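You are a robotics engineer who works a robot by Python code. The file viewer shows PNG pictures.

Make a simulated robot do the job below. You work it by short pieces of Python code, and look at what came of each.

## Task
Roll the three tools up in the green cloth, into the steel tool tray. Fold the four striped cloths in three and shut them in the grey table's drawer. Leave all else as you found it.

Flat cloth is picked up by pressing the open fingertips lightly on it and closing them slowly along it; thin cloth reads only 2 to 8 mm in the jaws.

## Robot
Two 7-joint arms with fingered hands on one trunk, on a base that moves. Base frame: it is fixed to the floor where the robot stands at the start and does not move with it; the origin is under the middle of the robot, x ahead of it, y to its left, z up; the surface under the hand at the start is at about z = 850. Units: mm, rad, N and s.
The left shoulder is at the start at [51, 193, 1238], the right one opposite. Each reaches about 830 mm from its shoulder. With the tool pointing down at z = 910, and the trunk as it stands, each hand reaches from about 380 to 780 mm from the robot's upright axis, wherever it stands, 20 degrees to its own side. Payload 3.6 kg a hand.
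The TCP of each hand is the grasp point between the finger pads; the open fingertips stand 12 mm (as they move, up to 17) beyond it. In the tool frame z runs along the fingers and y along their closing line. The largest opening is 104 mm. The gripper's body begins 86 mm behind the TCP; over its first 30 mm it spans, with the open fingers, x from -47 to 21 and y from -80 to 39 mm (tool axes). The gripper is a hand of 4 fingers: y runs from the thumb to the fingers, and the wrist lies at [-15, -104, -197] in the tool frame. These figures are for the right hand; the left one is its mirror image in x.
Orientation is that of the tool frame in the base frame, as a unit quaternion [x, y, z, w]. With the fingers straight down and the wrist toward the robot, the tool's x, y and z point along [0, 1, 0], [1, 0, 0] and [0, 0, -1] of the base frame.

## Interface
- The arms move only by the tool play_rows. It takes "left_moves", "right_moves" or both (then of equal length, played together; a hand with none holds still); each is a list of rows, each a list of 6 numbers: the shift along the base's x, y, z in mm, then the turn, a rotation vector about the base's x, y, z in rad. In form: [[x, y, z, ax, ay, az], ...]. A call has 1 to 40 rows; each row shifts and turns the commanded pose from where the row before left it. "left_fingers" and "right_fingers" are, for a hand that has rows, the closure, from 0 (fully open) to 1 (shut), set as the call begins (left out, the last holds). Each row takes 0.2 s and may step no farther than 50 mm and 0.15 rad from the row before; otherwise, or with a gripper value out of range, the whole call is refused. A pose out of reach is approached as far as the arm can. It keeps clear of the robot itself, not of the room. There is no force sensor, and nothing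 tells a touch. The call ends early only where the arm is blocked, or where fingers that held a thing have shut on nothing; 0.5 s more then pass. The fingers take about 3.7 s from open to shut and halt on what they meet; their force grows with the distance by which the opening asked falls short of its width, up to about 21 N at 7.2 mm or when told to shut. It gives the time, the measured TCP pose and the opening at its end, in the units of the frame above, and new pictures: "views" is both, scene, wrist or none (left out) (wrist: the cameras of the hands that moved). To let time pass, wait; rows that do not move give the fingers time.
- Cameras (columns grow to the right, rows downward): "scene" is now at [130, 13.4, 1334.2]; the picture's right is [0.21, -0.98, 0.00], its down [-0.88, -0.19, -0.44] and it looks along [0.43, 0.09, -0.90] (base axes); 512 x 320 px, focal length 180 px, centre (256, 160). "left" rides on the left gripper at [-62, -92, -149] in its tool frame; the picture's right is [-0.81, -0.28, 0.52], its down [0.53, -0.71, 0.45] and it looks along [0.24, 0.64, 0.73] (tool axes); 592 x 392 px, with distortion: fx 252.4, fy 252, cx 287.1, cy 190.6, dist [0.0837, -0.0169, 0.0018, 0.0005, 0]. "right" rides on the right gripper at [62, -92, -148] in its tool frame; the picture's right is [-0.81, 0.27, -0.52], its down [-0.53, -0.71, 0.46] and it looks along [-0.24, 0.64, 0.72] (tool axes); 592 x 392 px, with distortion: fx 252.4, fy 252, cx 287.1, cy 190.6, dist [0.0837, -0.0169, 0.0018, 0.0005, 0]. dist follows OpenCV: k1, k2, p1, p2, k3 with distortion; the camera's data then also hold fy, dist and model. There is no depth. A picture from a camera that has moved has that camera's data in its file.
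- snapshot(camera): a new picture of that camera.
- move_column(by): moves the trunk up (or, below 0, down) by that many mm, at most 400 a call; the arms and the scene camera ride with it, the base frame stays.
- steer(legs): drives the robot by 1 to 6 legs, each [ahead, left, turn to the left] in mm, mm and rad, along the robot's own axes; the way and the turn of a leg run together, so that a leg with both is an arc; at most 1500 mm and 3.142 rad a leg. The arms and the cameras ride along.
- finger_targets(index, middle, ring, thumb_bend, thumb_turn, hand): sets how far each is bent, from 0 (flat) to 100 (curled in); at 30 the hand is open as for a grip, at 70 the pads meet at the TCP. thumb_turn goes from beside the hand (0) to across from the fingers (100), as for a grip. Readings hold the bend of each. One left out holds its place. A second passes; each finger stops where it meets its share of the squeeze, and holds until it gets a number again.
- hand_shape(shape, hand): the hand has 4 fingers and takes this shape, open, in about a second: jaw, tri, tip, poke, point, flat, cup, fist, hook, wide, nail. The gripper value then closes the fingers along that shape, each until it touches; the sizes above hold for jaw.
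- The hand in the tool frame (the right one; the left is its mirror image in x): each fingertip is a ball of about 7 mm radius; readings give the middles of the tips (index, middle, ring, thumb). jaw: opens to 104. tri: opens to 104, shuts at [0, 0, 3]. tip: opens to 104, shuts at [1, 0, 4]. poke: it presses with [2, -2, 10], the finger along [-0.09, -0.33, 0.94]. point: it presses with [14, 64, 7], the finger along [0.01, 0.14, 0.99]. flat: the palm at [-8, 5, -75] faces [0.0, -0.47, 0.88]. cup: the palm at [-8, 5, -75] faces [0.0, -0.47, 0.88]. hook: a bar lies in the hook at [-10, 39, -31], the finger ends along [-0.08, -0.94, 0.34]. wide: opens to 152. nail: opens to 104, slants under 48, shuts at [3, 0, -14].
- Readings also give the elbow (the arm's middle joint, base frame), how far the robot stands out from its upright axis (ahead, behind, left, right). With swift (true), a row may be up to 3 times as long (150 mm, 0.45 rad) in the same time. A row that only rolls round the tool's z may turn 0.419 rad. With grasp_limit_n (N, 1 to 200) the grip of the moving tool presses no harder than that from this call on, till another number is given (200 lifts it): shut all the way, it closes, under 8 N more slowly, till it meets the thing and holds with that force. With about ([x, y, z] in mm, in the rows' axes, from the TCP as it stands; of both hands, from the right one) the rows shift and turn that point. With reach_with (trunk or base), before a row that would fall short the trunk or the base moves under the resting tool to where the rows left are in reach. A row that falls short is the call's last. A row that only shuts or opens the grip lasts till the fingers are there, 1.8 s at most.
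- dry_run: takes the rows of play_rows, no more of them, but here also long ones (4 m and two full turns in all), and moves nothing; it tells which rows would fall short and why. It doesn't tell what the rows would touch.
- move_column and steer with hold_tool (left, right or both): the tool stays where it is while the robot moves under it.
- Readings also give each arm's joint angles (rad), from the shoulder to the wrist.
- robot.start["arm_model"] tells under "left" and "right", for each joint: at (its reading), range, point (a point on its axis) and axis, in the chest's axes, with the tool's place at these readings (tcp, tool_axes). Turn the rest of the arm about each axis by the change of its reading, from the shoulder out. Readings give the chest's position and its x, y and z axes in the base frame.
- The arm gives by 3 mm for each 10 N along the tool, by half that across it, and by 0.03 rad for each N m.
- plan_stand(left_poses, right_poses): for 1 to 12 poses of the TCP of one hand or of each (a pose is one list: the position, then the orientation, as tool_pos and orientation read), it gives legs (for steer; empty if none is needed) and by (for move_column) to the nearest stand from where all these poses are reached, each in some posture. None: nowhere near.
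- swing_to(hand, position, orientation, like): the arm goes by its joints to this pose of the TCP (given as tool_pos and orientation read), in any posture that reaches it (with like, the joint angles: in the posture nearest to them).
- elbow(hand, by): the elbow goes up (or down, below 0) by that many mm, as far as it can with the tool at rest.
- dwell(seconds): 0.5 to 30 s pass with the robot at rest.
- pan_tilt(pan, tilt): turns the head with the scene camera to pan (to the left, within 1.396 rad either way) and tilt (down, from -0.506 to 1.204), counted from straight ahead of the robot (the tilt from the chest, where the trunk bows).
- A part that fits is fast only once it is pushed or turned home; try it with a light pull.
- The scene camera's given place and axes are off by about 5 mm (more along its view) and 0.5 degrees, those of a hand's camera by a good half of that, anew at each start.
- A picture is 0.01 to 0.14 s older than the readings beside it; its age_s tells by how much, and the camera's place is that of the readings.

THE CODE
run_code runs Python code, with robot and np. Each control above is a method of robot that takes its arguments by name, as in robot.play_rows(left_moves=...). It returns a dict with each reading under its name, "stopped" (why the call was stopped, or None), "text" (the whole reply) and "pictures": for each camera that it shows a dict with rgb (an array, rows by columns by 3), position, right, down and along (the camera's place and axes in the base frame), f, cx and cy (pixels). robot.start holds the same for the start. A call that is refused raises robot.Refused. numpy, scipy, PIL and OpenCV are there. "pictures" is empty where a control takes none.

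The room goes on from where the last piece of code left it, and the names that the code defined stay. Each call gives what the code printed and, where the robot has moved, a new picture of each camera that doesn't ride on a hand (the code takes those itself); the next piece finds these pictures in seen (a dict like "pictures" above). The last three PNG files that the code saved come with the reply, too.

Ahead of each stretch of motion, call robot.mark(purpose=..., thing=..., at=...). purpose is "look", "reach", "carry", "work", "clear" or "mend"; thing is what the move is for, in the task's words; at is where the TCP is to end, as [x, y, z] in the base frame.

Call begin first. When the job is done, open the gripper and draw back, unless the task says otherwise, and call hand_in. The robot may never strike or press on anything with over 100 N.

Request:
begin()

```text
The code runs in /workdir/runs/start0.
time: 0.0
left_tool_pos: [352.4, 292.6, 938.4]
left_orientation: [0.707, 0.708, 0.0, 0.0]
left_width: 103.6
left_shape: jaw
left_bend: [30.0, 30.0, 30.0, 30.0, 97.0]
left_fingertips: [[-6.0, 57.8, 2.9], [10.9, 58.9, 4.7], [27.9, 59.7, 0.2], [-0.2, -58.8, 2.5]]
left_joint angles: [0.136, 0.496, 0.339, 2.485, 0.572, -1.634, 0.202]
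left_elbow: [15.1, 350.0, 969.0]
right_tool_pos: [535.5, -89.0, 960.5]
right_orientation: [0.707, 0.707, 0.0, 0.0]
right_width: 103.6
right_shape: jaw
right_bend: [30.0, 30.0, 30.0, 30.0, 97.0]
right_fingertips: [[6.0, 57.7, 3.1], [-10.6, 59.7, 4.6], [-28.2, 59.5, -0.2], [-0.2, -59.0, 1.8]]
right_joint angles: [0.944, 0.216, -0.485, 1.895, 0.159, -1.728, 0.531]
right_elbow: [240.0, -246.0, 993.0]
trunk travel left (down, up): [-465.0, 71.0]
robot x, y, heading: [3.8, 1.1, -0.0]
stands out: [610.0, 260.0, 420.0, 310.0]
chest position: [32.7, 0.0, 1244.9]
chest axes: [[0.9323, 0.0, -0.3617], [0.0, 1.0, 0.0], [0.3617, 0.0, 0.9323]]
head pan, tilt: [0.211, 1.11]
at 0 s; pictures: scene
```

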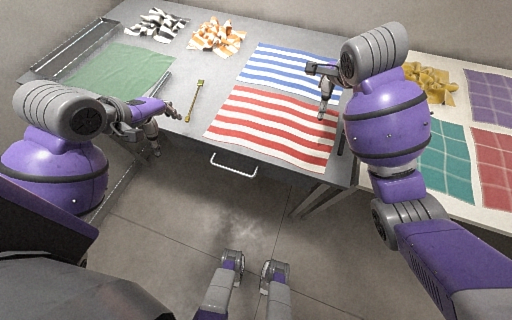

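```python
import os
from PIL import Image
print(os.getcwd())
s=robot.start
for k,v in s.items():
    if k not in('pictures','text'): print(k,v)
def save(p,name,scale=2):
    im=Image.fromarray(np.asarray(p['rgb']).astype(np.uint8))
    im=im.resize((im.width*scale,im.height*scale),Image.LANCZOS)
    im.save(name)
p=s['pictures']['scene']
print({k:v for k,v in p.items() if k!='rgb'})
save(p,'scene0.png',3)
for c in ['left','right']:
    r=robot.snapshot(camera=c)
    print(r.keys())
    p=r['pictures'][c]
    print({k:v for k,v in p.items() if k!='rgb'})
    save(p,c+'0.png',2)
```

```text
/workdir/runs/start0
stopped None
time 0.0
left_tool_pos [352.4, 292.6, 938.4]
left_orientation [0.707, 0.708, 0.0, 0.0]
left_width 103.6
left_shape jaw
left_bend [30.0, 30.0, 30.0, 30.0, 97.0]
left_fingertips [[-6.0, 57.8, 2.9], [10.9, 58.9, 4.7], [27.9, 59.7, 0.2], [-0.2, -58.8, 2.5]]
left_joint angles [0.136, 0.496, 0.339, 2.485, 0.572, -1.634, 0.202]
left_elbow [15.1, 350.0, 969.0]
right_tool_pos [535.5, -89.0, 960.5]
right_orientation [0.707, 0.707, 0.0, 0.0]
right_width 103.6
right_shape jaw
right_bend [30.0, 30.0, 30.0, 30.0, 97.0]
right_fingertips [[6.0, 57.7, 3.1], [-10.6, 59.7, 4.6], [-28.2, 59.5, -0.2], [-0.2, -59.0, 1.8]]
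right_joint angles [0.944, 0.216, -0.485, 1.895, 0.159, -1.728, 0.531]
right_elbow [240.0, -246.0, 993.0]
trunk travel left (down, up) [-465.0, 71.0]
robot x, y, heading [3.8, 1.1, -0.0]
stands out [610.0, 260.0, 420.0, 310.0]
chest position [32.7, 0.0, 1244.9]
chest axes [[0.9323, 0.0, -0.3617], [0.0, 1.0, 0.0], [0.3617, 0.0, 0.9323]]
head pan, tilt [0.211, 1.11]
arm_model {'left': {'at': [0.13544, 0.49585, 0.3379, 2.48552, 0.57247, -1.6331, 0.20211], 'range': [[-1.15192, 2.96706], [-0.40143, 2.56563], [-2.56563, 2.56563], [0.03491, 2.51327], [-2.86234, 2.86234], [-2.00713, 2.00713], [-3.00197, 3.00197]], 'point': [[20.0, 124.6, 0.0], [20.0, 192.6, 0.0], [31.1, 237.1, -81.6], [83.7, 349.5, -263.6], [149.6, 346.4, -193.0], [240.3, 307.4, -23.9], [287.0, 307.4, -52.9]], 'axis': [[0.0, -1.0, 0.0], [0.9908, 0.0, 0.135], [-0.1187, -0.4757, 0.8715], [0.389, -0.8299, -0.4], [-0.4631, 0.1992, -0.8636], [-0.1044, -0.9799, -0.17], [-0.8495, -0.001, 0.5275]], 'slides': [False, False, False, False, False, False, False], 'tcp': [408.9, 292.6, -170.1], 'tool_axes': [[-0.0015, 1.0, -0.0006], [0.9326, 0.0016, 0.361], [0.361, 0.0, -0.9326]]}, 'right': {'at': [0.94387, 0.21642, -0.48503, 1.89525, 0.15848, -1.72735, 0.5311], 'range': [[-1.15192, 2.96706], [-0.40143, 2.56563], [-2.56563, 2.56563], [0.03491, 2.51327], [-2.86234, 2.86234], [-2.00713, 2.00713], [-3.00197, 3.00197]], 'point': [[20.0, -124.6, 0.0], [20.0, -192.6, 0.0], [94.0, -212.7, -53.6], [284.3, -246.3, -159.6], [340.9, -201.9, -95.0], [402.9, -104.0, 62.8], [449.6, -104.0, 33.8]], 'axis': [[0.0, -1.0, 0.0], [-0.5867, 0.0, -0.8098], [0.7909, -0.2148, -0.573], [0.1197, -0.864, 0.4891], [0.3166, 0.5001, 0.806], [0.2667, -0.8624, 0.4303], [0.8498, -0.0002, -0.5271]], 'slides': [False, False, False, False, False, False, False],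 'tcp': [571.6, -89.0, -83.3], 'tool_axes': [[0.0003, 1.0, 0.0001], [0.9324, -0.0003, 0.3615], [0.3615, 0.0, -0.9324]]}}
{'position': array([ 130. ,   13.4, 1334.2]), 'right': array([ 0.209 , -0.9779,  0.    ]), 'down': array([-0.8762, -0.1873, -0.4441]), 'along': array([ 0.4343,  0.0928, -0.896 ]), 'f': 179.8, 'cx': 256.0, 'cy': 160.0, 'age_s': 0.04}
dict_keys(['stopped', 'text', 'taken', 'pictures'])
{'position': array([ 260.8,  230.1, 1085.8]), 'right': array([-0.2753, -0.8102, -0.5174]), 'down': array([-0.7144,  0.5325, -0.4539]), 'along': array([ 0.6433,  0.2447, -0.7255]), 'f': 252.4, 'cx': 287.1, 'cy': 190.6, 'fy': 252.0, 'dist': array([ 0.0837, -0.0169,  0.0018,  0.0005,  0.    ]), 'model': 'radial', 'age_s': 0.039}
dict_keys(['stopped', 'text', 'taken', 'pictures'])
{'position': array([ 442.5,  -27.1, 1109. ]), 'right': array([ 0.2748, -0.811 ,  0.5165]), 'down': array([-0.7144, -0.5317, -0.4548]), 'along': array([ 0.6434, -0.244 , -0.7255]), 'f': 252.4, 'cx': 287.1, 'cy': 190.6, 'fy': 252.0, 'dist': array([ 0.0837, -0.0169,  0.0018,  0.0005,  0.    ]), 'model': 'radial', 'age_s': 0.05}
at 0 s; pictures: scene0.png, left0.png, right0.png
```

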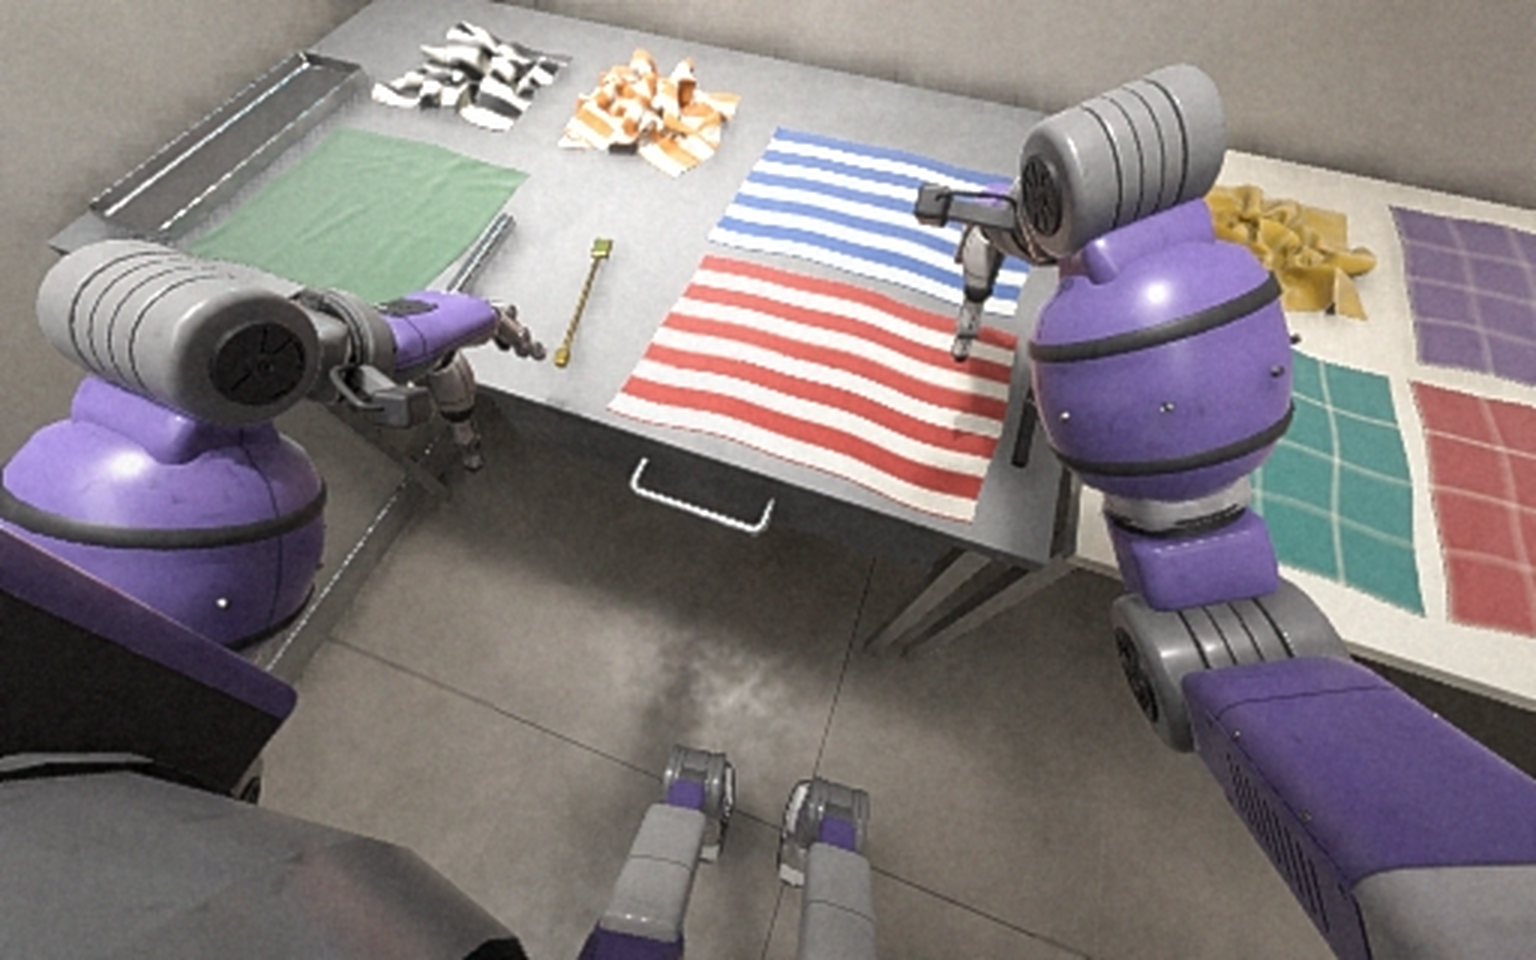

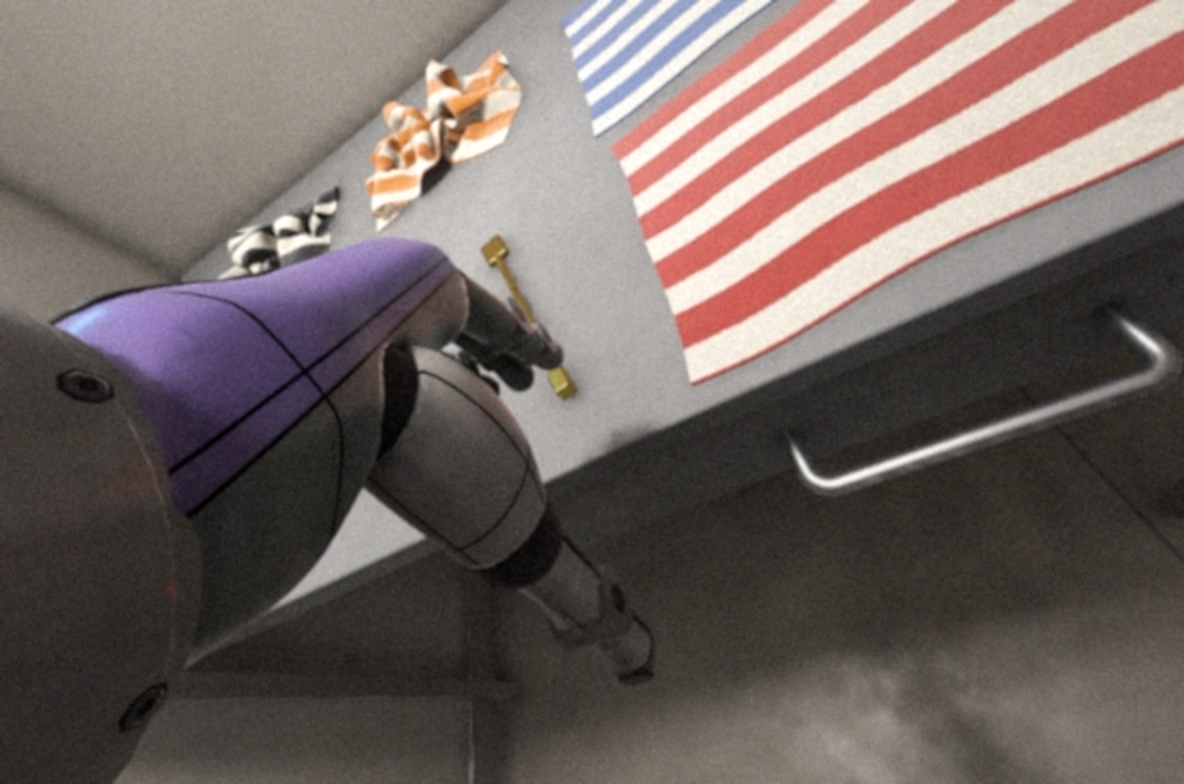

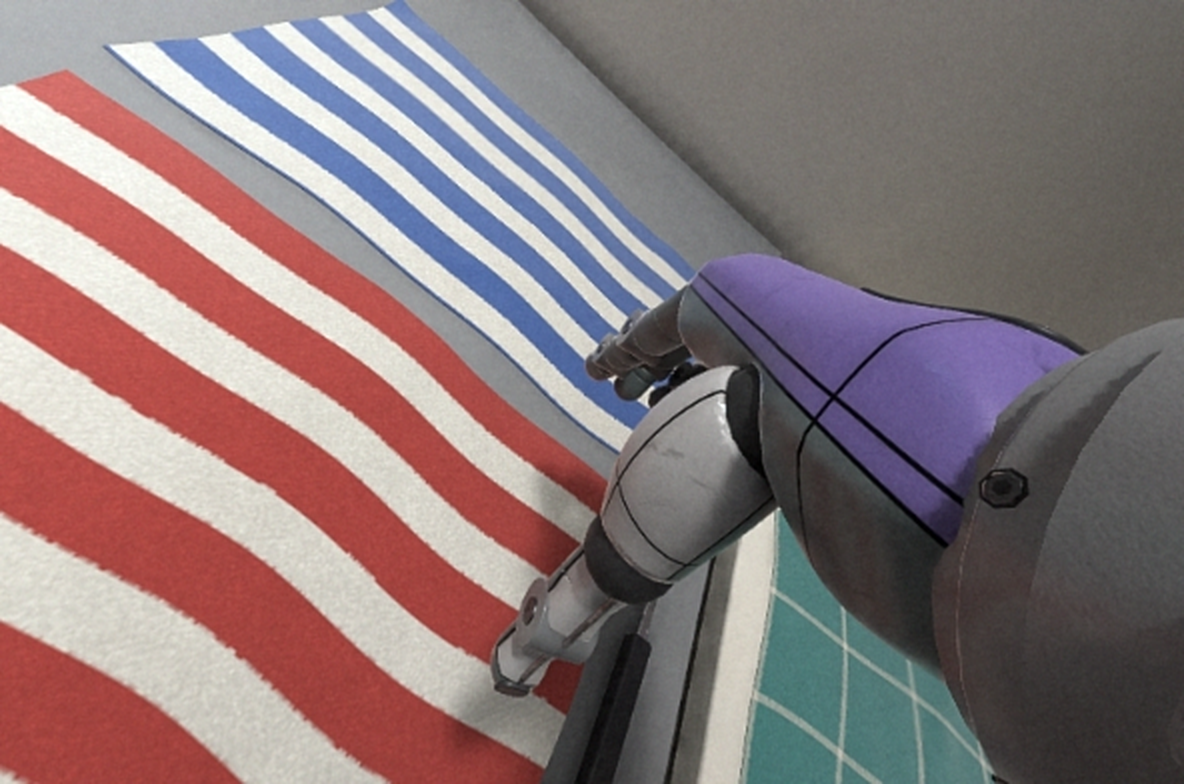

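```python
import cv2
from scipy.spatial.transform import Rotation as Rot
from PIL import ImageDraw
def cam_R(p):
    return np.stack([np.array(p['right']),np.array(p['down']),np.array(p['along'])])
def cam_K(p):
    return np.array([[p['f'],0,p['cx']],[0,p.get('fy',p['f']),p['cy']],[0,0,1.]])
def proj(p,P):
    P=np.atleast_2d(np.array(P,float))
    c=(P-np.array(p['position']))@cam_R(p).T
    x=c[:,0]/c[:,2];y=c[:,1]/c[:,2]
    if 'dist' in p and p['dist'] is not None:
        k1,k2,p1,p2,k3=p['dist']; r2=x*x+y*y
        r2c=np.minimum(r2,2.6)
        g=1+k1*r2c+k2*r2c**2+k3*r2c**3
        x,y=x*g+2*p1*x*y+p2*(r2+2*x*x), y*g+p1*(r2+2*y*y)+2*p2*x*y
    uv=np.stack([p['f']*x+p['cx'],p.get('fy',p['f'])*y+p['cy']],1)
    uv[c[:,2]<=1]=-1e4
    return uv
def ray(p,u,v):
    if 'dist' in p and p['dist'] is not None:
        q=cv2.undistortPoints(np.array([[[u,v]]],float),cam_K(p),np.array(p['dist']))[0,0]
    else: q=[(u-p['cx'])/p['f'],(v-p['cy'])/p['f']]
    d=cam_R(p).T@np.array([q[0],q[1],1.]); return d/np.linalg.norm(d)
def hit(p,u,v,z=850):
    d=ray(p,u,v);o=np.array(p['position']);return o+d*(z-o[2])/d[2]
def tri(obs):
    A=np.zeros((3,3));b=np.zeros(3)
    for p,u,v in obs:
        d=ray(p,u,v);M=np.eye(3)-np.outer(d,d);A+=M;b+=M@np.array(p['position'])
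    X=np.linalg.solve(A,b)
    return X,[float(np.linalg.norm(proj(p,X)[0]-[u,v])) for p,u,v in obs]
def ortho(p,xr,yr,z=850,s=1.0,grid=50,name=None,pts=None):
    # picture: up = +x, left = +y ; s px per mm
    W=int((yr[1]-yr[0])*s);H=int((xr[1]-xr[0])*s)
    ys=yr[1]-(np.arange(W)+.5)/s; xs=xr[1]-(np.arange(H)+.5)/s
    X,Y=np.meshgrid(xs,ys,indexing='ij')
    uv=proj(p,np.stack([X.ravel(),Y.ravel(),np.full(X.size,z)],1)).astype(np.float32)
    im=cv2.remap(np.asarray(p['rgb']).astype(np.uint8),uv[:,0].reshape(H,W)-0.5*0,uv[:,1].reshape(H,W)-0.5*0,cv2.INTER_CUBIC)
    raw=im.copy()
    if grid:
        ov=im.copy()
        for x in range(int(np.ceil(xr[0]/grid))*grid,int(xr[1])+1,grid):
            r=int((xr[1]-x)*s);cv2.line(ov,(0,r),(W,r),(0,255,255),1)
        for y in range(int(np.ceil(yr[0]/grid))*grid,int(yr[1])+1,grid):
            c=int((yr[1]-y)*s);cv2.line(ov,(c,0),(c,H),(0,255,255),1)
        im=cv2.addWeighted(ov,0.3,im,0.7,0)
        for x in range(int(np.ceil(xr[0]/grid))*grid,int(xr[1])+1,grid):
            r=int((xr[1]-x)*s);cv2.putText(im,str(x),(2,r-2),0,0.4,(255,255,0),1)
        for y in range(int(np.ceil(yr[0]/grid))*grid,int(yr[1])+1,grid):
            c=int((yr[1]-y)*s);cv2.putText(im,str(y),(c+2,12),0,0.4,(255,255,0),1)
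    if pts is not None:
        for q in pts: cv2.circle(im,(int((yr[1]-q[1])*s),int((xr[1]-q[0])*s)),4,(255,0,255),1)
    if name: Image.fromarray(im).save(name)
    return raw
P0=s['pictures']['scene']
L0=robot.snapshot(camera='left')['pictures']['left']; R0=robot.snapshot(camera='right')['pictures']['right']
ortho(P0,(250,1050),(-500,1100),850,1.0,name='o0.png')
robot.mark(purpose='look',thing='green cloth, tools and tray',at=[352,293,938])
r=robot.pan_tilt(pan=0.75,tilt=0.6)
print(r['text'])
P1=r['pictures']['scene']; save(P1,'scene1.png',3)
ortho(P1,(250,1050),(-300,1300),850,1.0,name='o1.png')
```

```text
time: 1.4
left_tool_pos: [352.4, 292.6, 938.4]
left_orientation: [0.707, 0.708, 0.0, 0.0]
left_width: 103.6
left_shape: jaw
left_bend: [30.0, 30.0, 30.0, 30.0, 97.0]
left_fingertips: [[-6.0, 57.8, 2.9], [10.9, 58.9, 4.7], [27.9, 59.7, 0.2], [-0.2, -58.8, 2.5]]
left_joint angles: [0.136, 0.496, 0.339, 2.485, 0.572, -1.634, 0.202]
left_elbow: [15.1, 350.0, 969.0]
right_tool_pos: [535.5, -89.1, 960.4]
right_orientation: [0.707, 0.707, 0.0, 0.0]
right_width: 103.6
right_shape: jaw
right_bend: [30.0, 30.0, 30.0, 30.0, 97.0]
right_fingertips: [[6.0, 57.7, 3.1], [-10.6, 59.7, 4.6], [-28.2, 59.5, -0.2], [-0.2, -59.0, 1.8]]
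right_joint angles: [0.944, 0.216, -0.485, 1.895, 0.159, -1.728, 0.531]
right_elbow: [240.0, -246.0, 993.0]
trunk travel left (down, up): [-465.0, 71.0]
robot x, y, heading: [3.8, 1.1, -0.0]
stands out: [610.0, 260.0, 420.0, 310.0]
chest position: [32.7, 0.0, 1244.9]
chest axes: [[0.9323, 0.0, -0.3617], [0.0, 1.0, 0.0], [0.3617, 0.0, 0.9323]]
head pan, tilt: [0.752, 0.599]
at 1 s; pictures: scene, o0.png, scene1.png, o1.png
```

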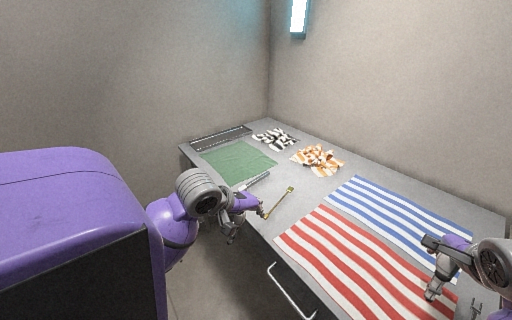

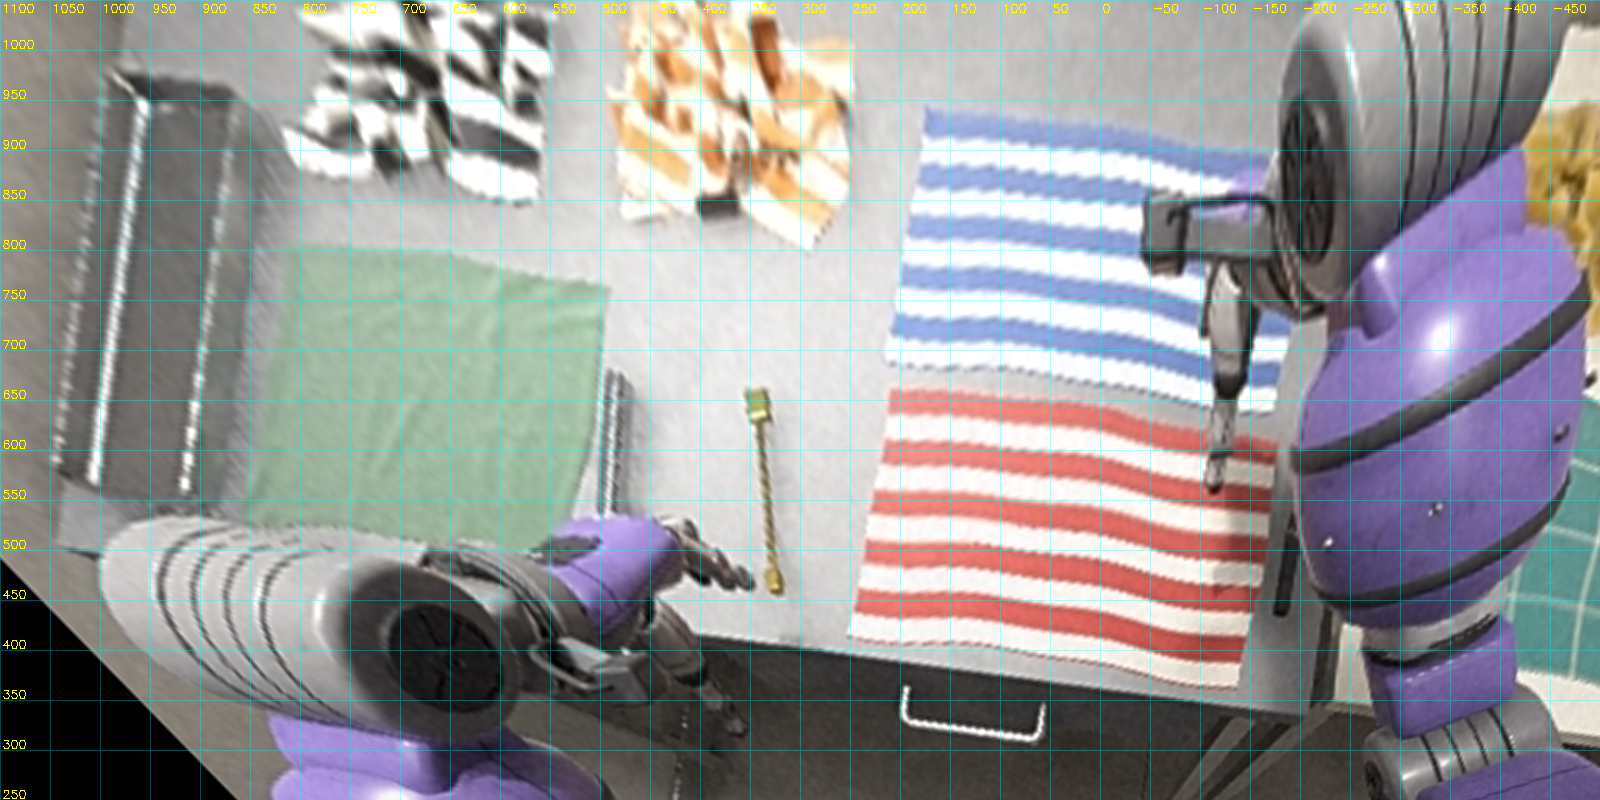

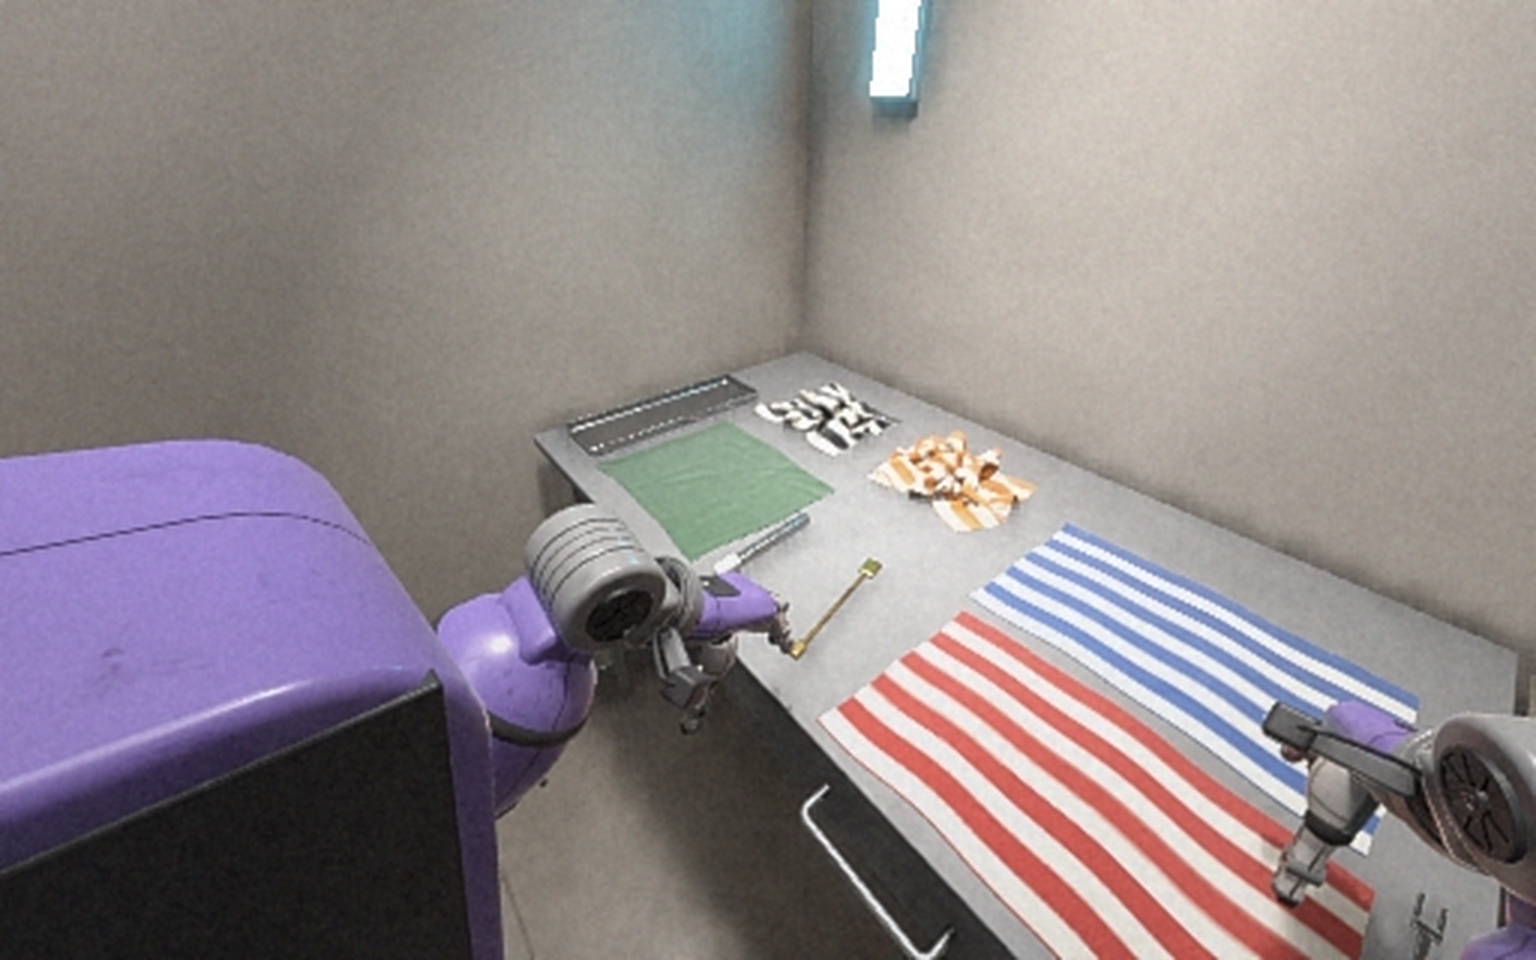

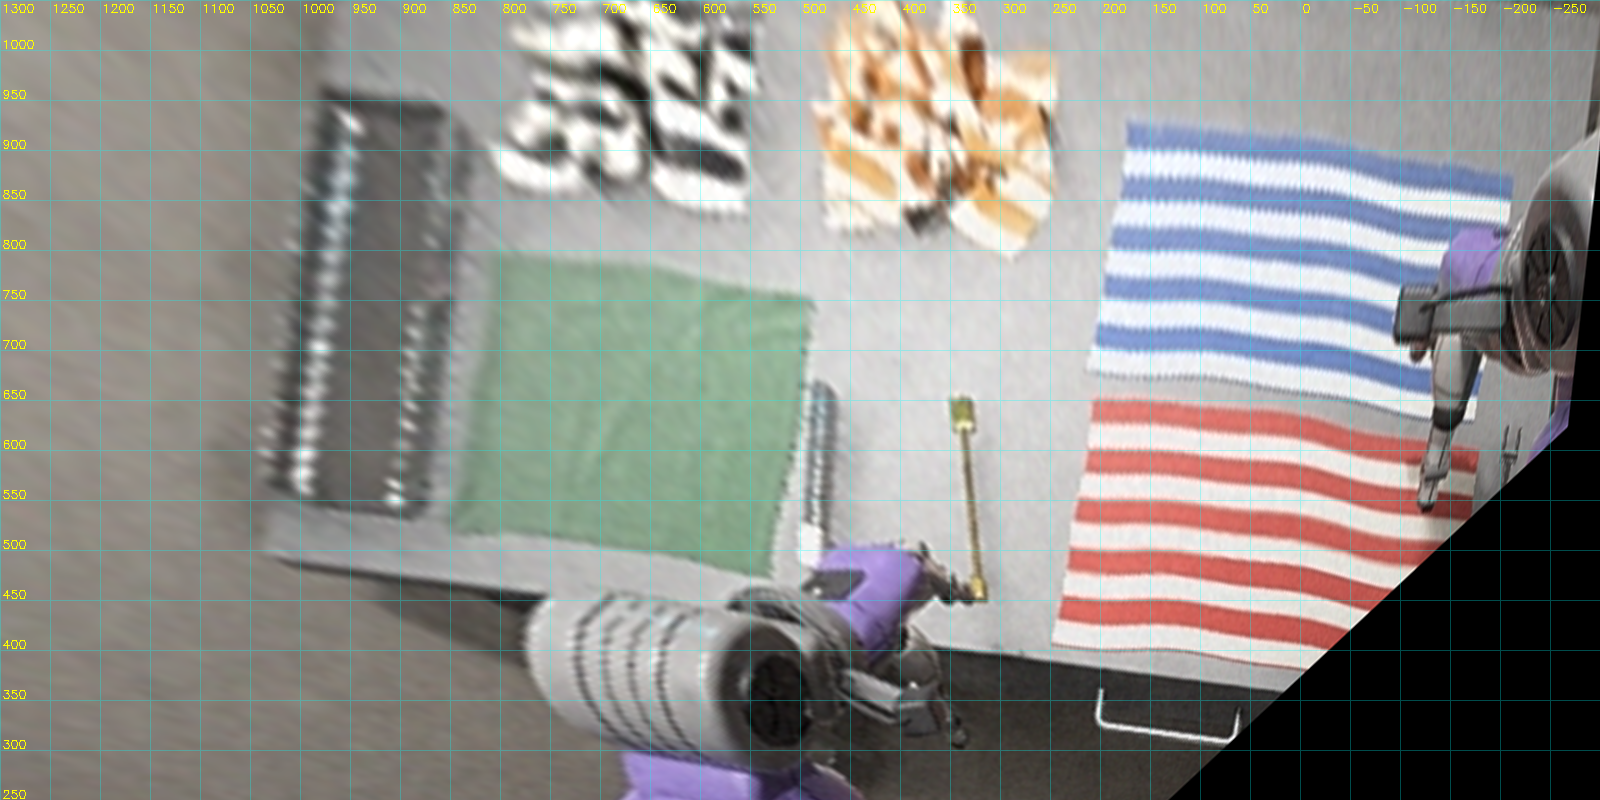

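```python
robot.mark(purpose='look',thing='third tool and striped cloths',at=[535,-89,960])
r=robot.pan_tilt(pan=-0.55,tilt=0.65)
P2=r['pictures']['scene']; save(P2,'scene2.png',3)
print({k:v for k,v in P2.items() if k!='rgb'})
ortho(P2,(200,1150),(-1100,400),850,1.0,name='o2.png')
ortho(R0,(300,1000),(-400,300),850,1.5,name='oR0.png')
```

```text
{'position': array([ 144. ,  -46.6, 1370.3]), 'right': array([-0.5209, -0.8536,  0.    ]), 'down': array([-0.5161,  0.315 , -0.7965]), 'along': array([ 0.6799, -0.4149, -0.6047]), 'f': 179.8, 'cx': 256.0, 'cy': 160.0, 'age_s': 0.049}
at 3 s; pictures: scene, scene2.png, o2.png, oR0.png
```

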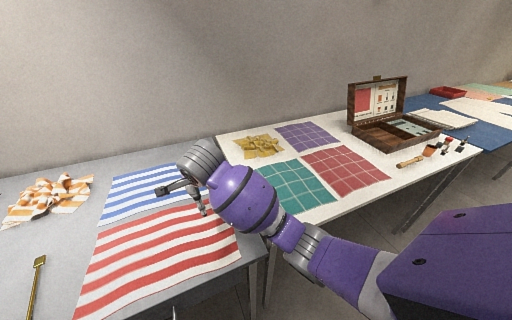

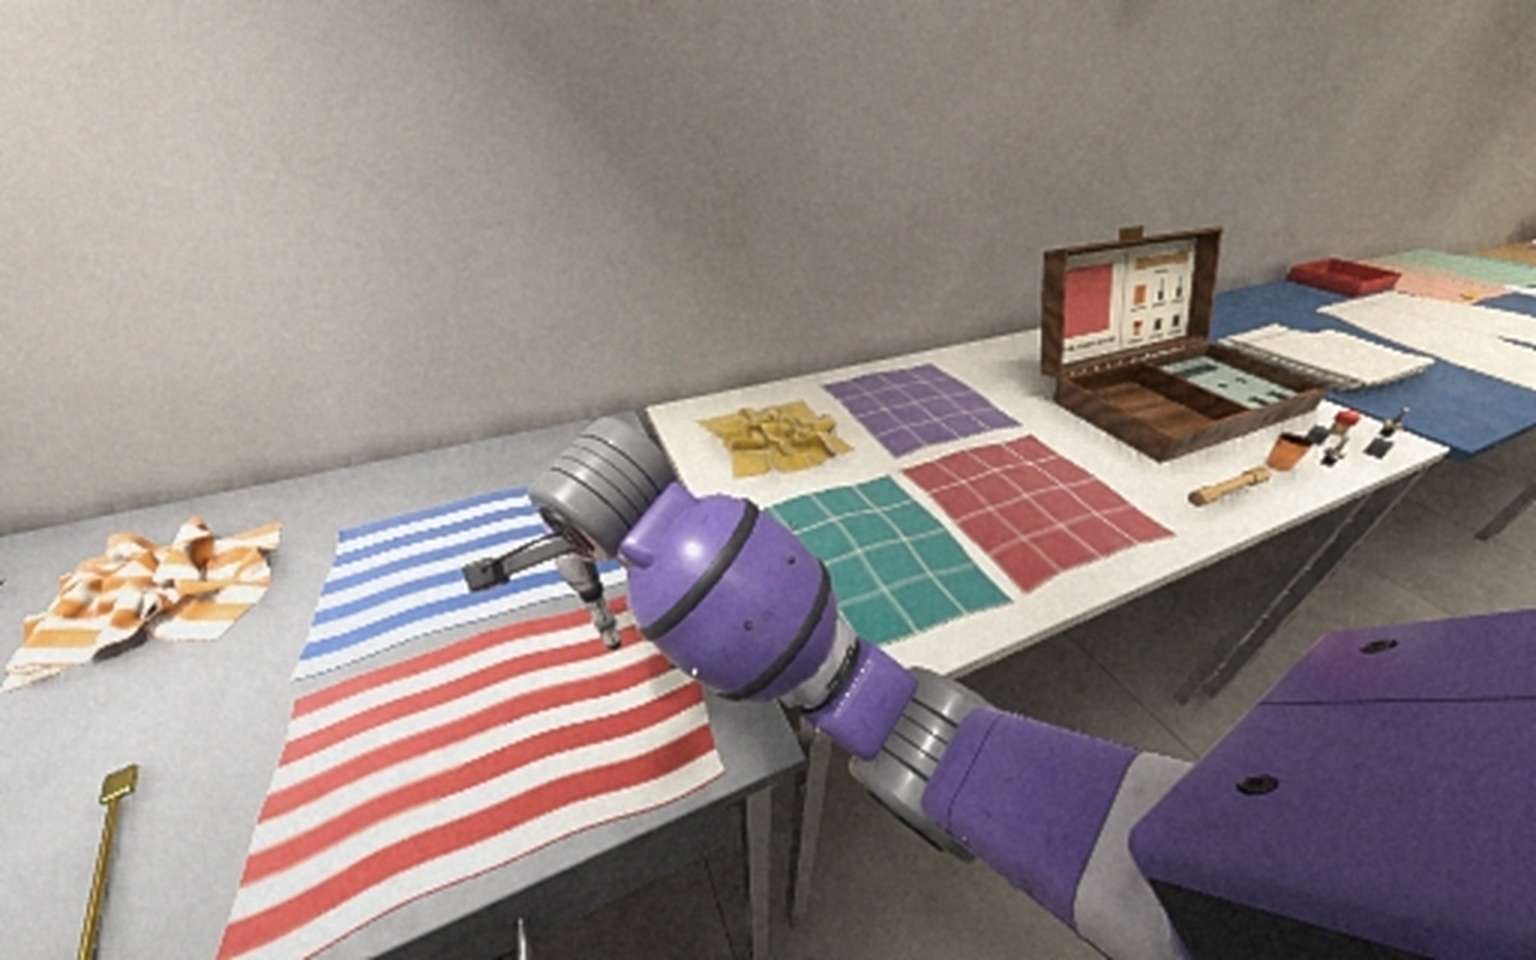

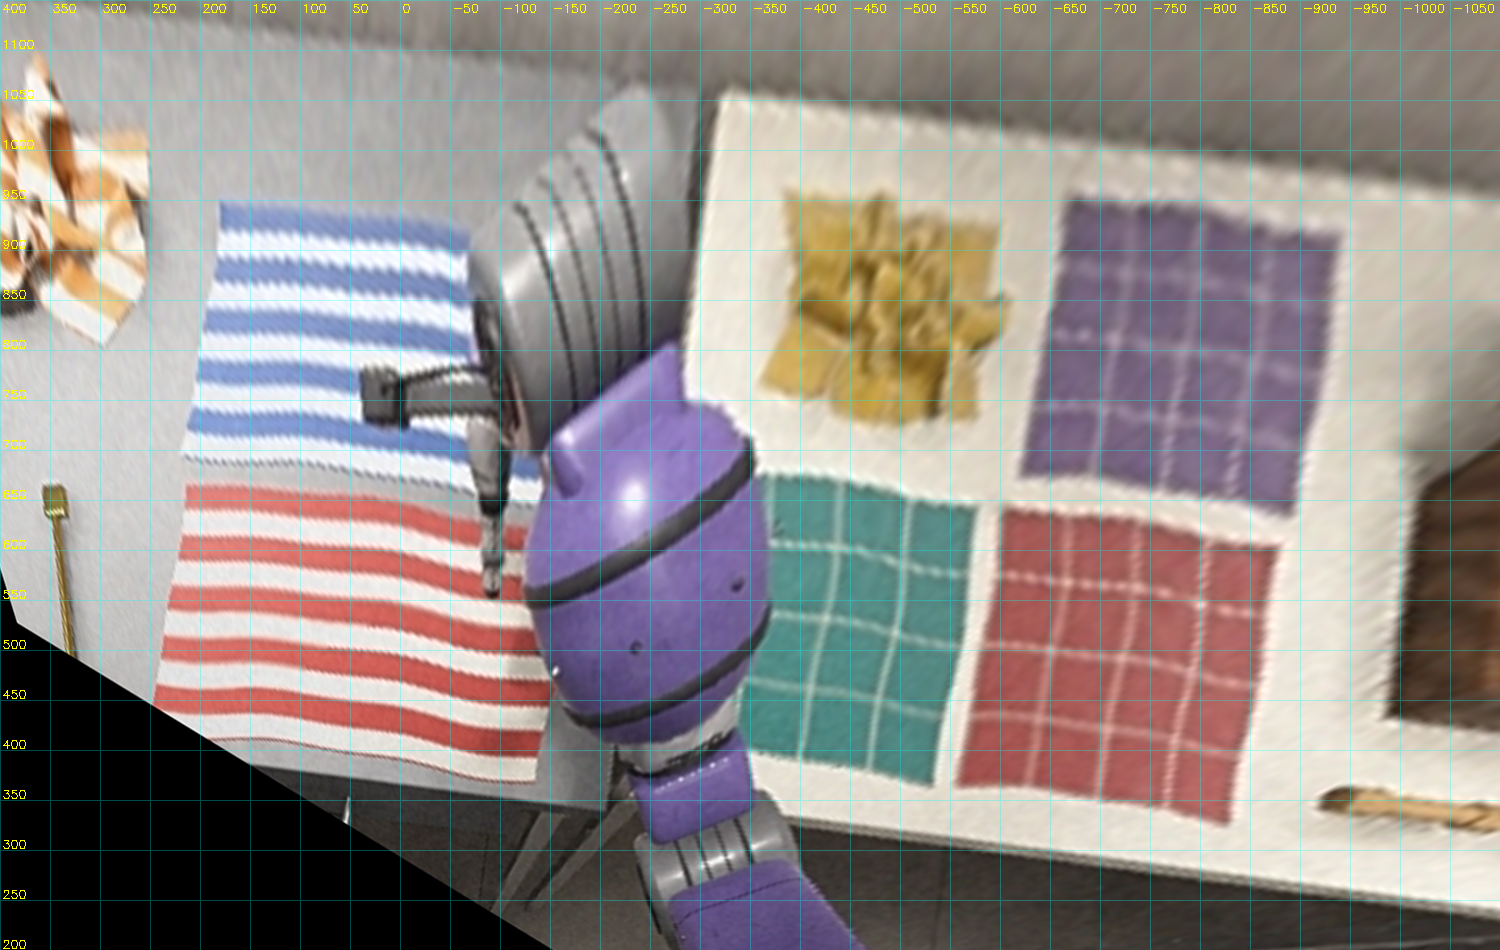

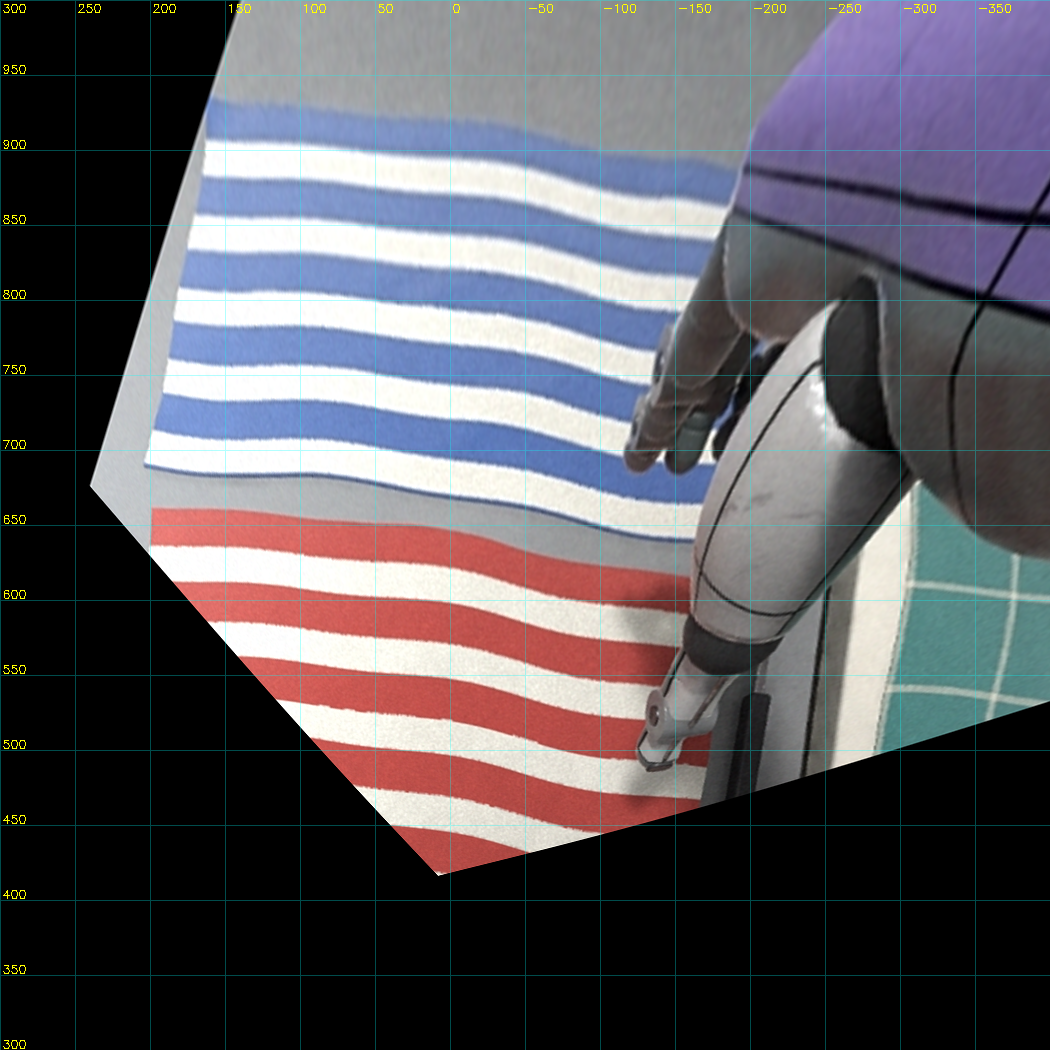

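```python
def crop(p,box,scale,name=None,ticks=True):
    x0,y0,x1,y1=box
    a=np.asarray(p['rgb']).astype(np.uint8)[y0:y1,x0:x1]
    im=cv2.resize(a,None,fx=scale,fy=scale,interpolation=cv2.INTER_CUBIC)
    if ticks:
        st=10 if scale>=5 else 20
        for x in range((x0//st+1)*st,x1,st):
            c=int((x-x0+.5)*scale);cv2.line(im,(c,0),(c,8),(0,255,255),1);cv2.putText(im,str(x),(c-12,20),0,0.35,(0,255,255),1)
        for y in range((y0//st+1)*st,y1,st):
            c=int((y-y0+.5)*scale);cv2.line(im,(0,c),(8,c),(0,255,255),1);cv2.putText(im,str(y),(10,c+4),0,0.35,(0,255,255),1)
    if name: Image.fromarray(im).save(name)
    return im
def hcat(ims,name=None):
    H=max(i.shape[0] for i in ims)
    o=np.concatenate([np.pad(i,((0,H-i.shape[0]),(0,4),(0,0))) for i in ims],1)
    if name: Image.fromarray(o).save(name)
    return o
hcat([crop(P1,(452,270,512,320),10),crop(P0,(315,100,375,170),10)],'a.png')
crop(P1,(170,110,350,230),8,'b.png')
crop(P0,(10,0,260,130),6,'c.png')
```

```text
at 3 s; pictures: a.png, b.png, c.png
```

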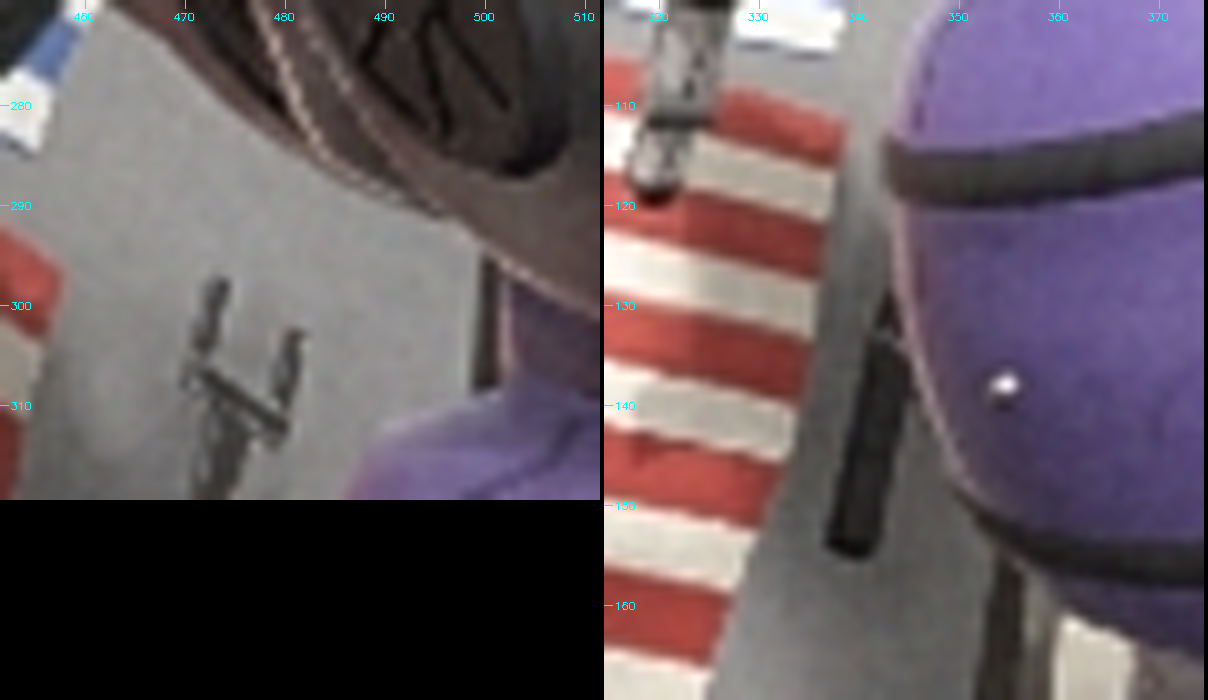

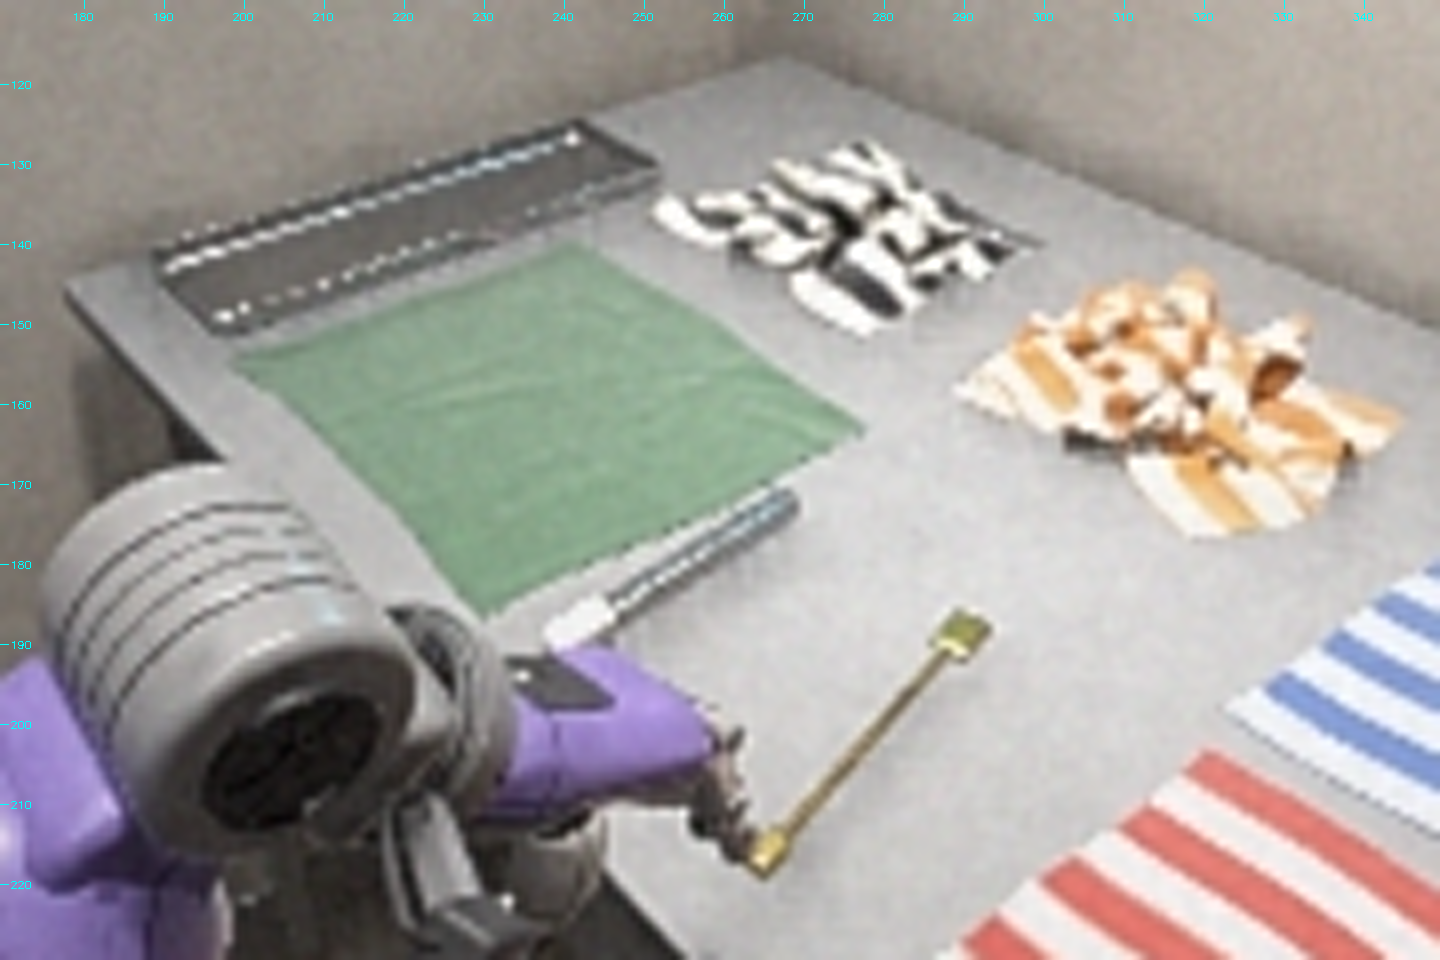

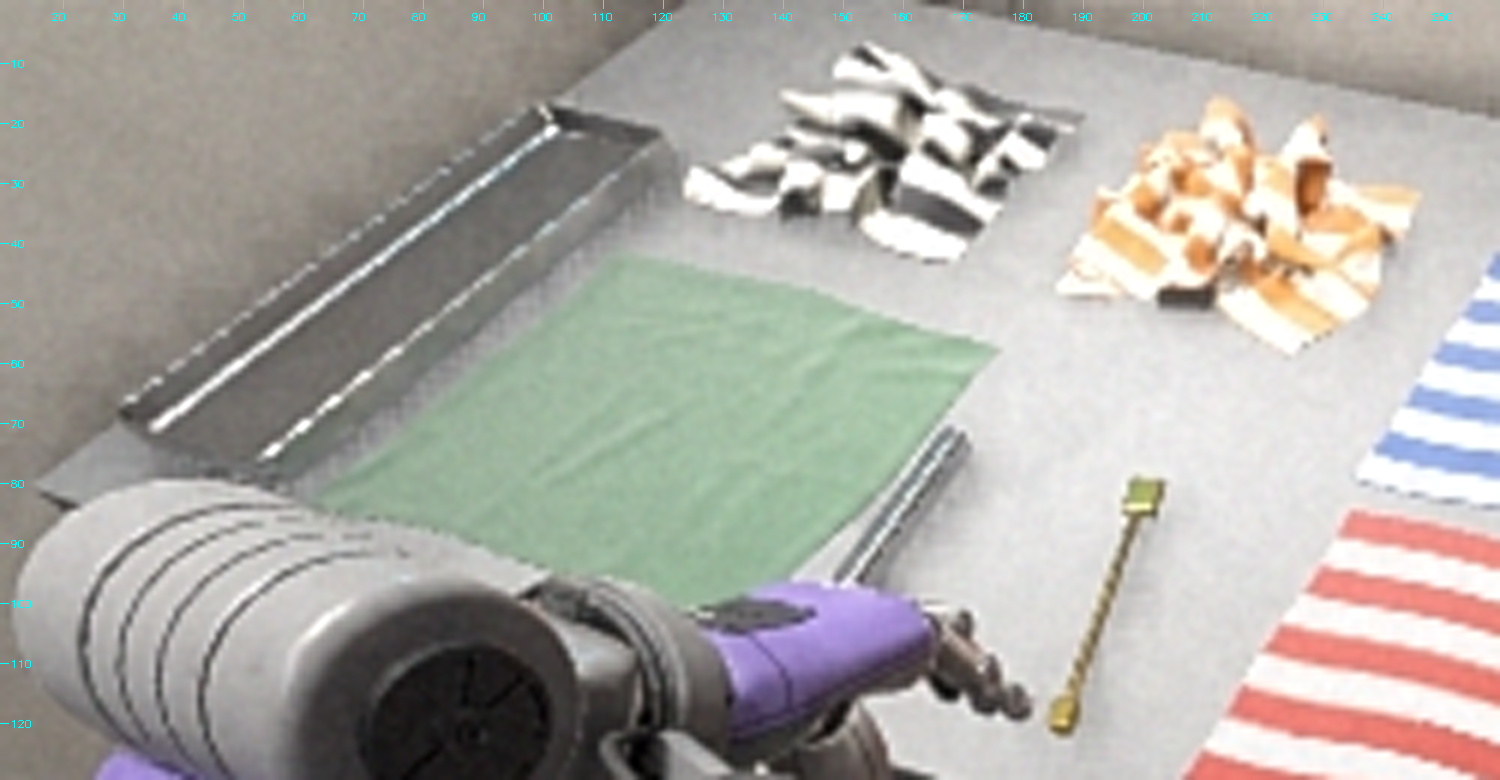

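```python
def patches(items,name,half=12,scale=10,cols=6):
    ims=[]
    for lab,p,(u,v) in items:
        u0=int(round(u));v0=int(round(v))
        a=np.pad(np.asarray(p['rgb']).astype(np.uint8),((half,half),(half,half),(0,0)))
        a=a[v0:v0+2*half+1,u0:u0+2*half+1]
        im=cv2.resize(a,None,fx=scale,fy=scale,interpolation=cv2.INTER_CUBIC)
        c=(int((u-u0+half+.5)*scale),int((v-v0+half+.5)*scale))
        cv2.drawMarker(im,c,(255,0,255),cv2.MARKER_CROSS,10,1)
        cv2.putText(im,'%s %.1f %.1f'%(lab,u,v),(2,12),0,0.45,(0,255,255),1)
        ims.append(np.pad(im,((2,2),(2,2),(0,0))))
    while len(ims)%cols: ims.append(np.zeros_like(ims[0]))
    o=np.concatenate([np.concatenate(ims[i:i+cols],1) for i in range(0,len(ims),cols)],0)
    Image.fromarray(o).save(name)
obs={
'A':{'P0':(235.5,80),'P1':(323,198),'P2':(96.5,226.5),'L0':(297,67.5),'R0':(51.5,22.5)},
'B':{'P0':(234.5,84.5),'P1':(320.5,203),'P2':(98,233),'L0':(305.5,72.5),'R0':(33,34)},
'C':{'P0':(202,135.5),'P1':(272,240),'L0':(346,192)},
'D':{'P0':(259,41.5),'P1':(355,174),'P2':(112,176.5),'L0':(280,11)},
'E':{'P0':(323.5,173),'P2':(240.5,257)},
'F':{'P0':(176,57.5),'P1':(277.5,163.3)},
'G':{'P0':(338.5,112),'P1':(457.5,296.5)},
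}
pics=dict(P0=P0,P1=P1,P2=P2,L0=L0,R0=R0)
patches([(k+n,pics[n],uv) for k in obs for n,uv in obs[k].items()],'a.png')
```

```text
at 3 s; pictures: a.png
```

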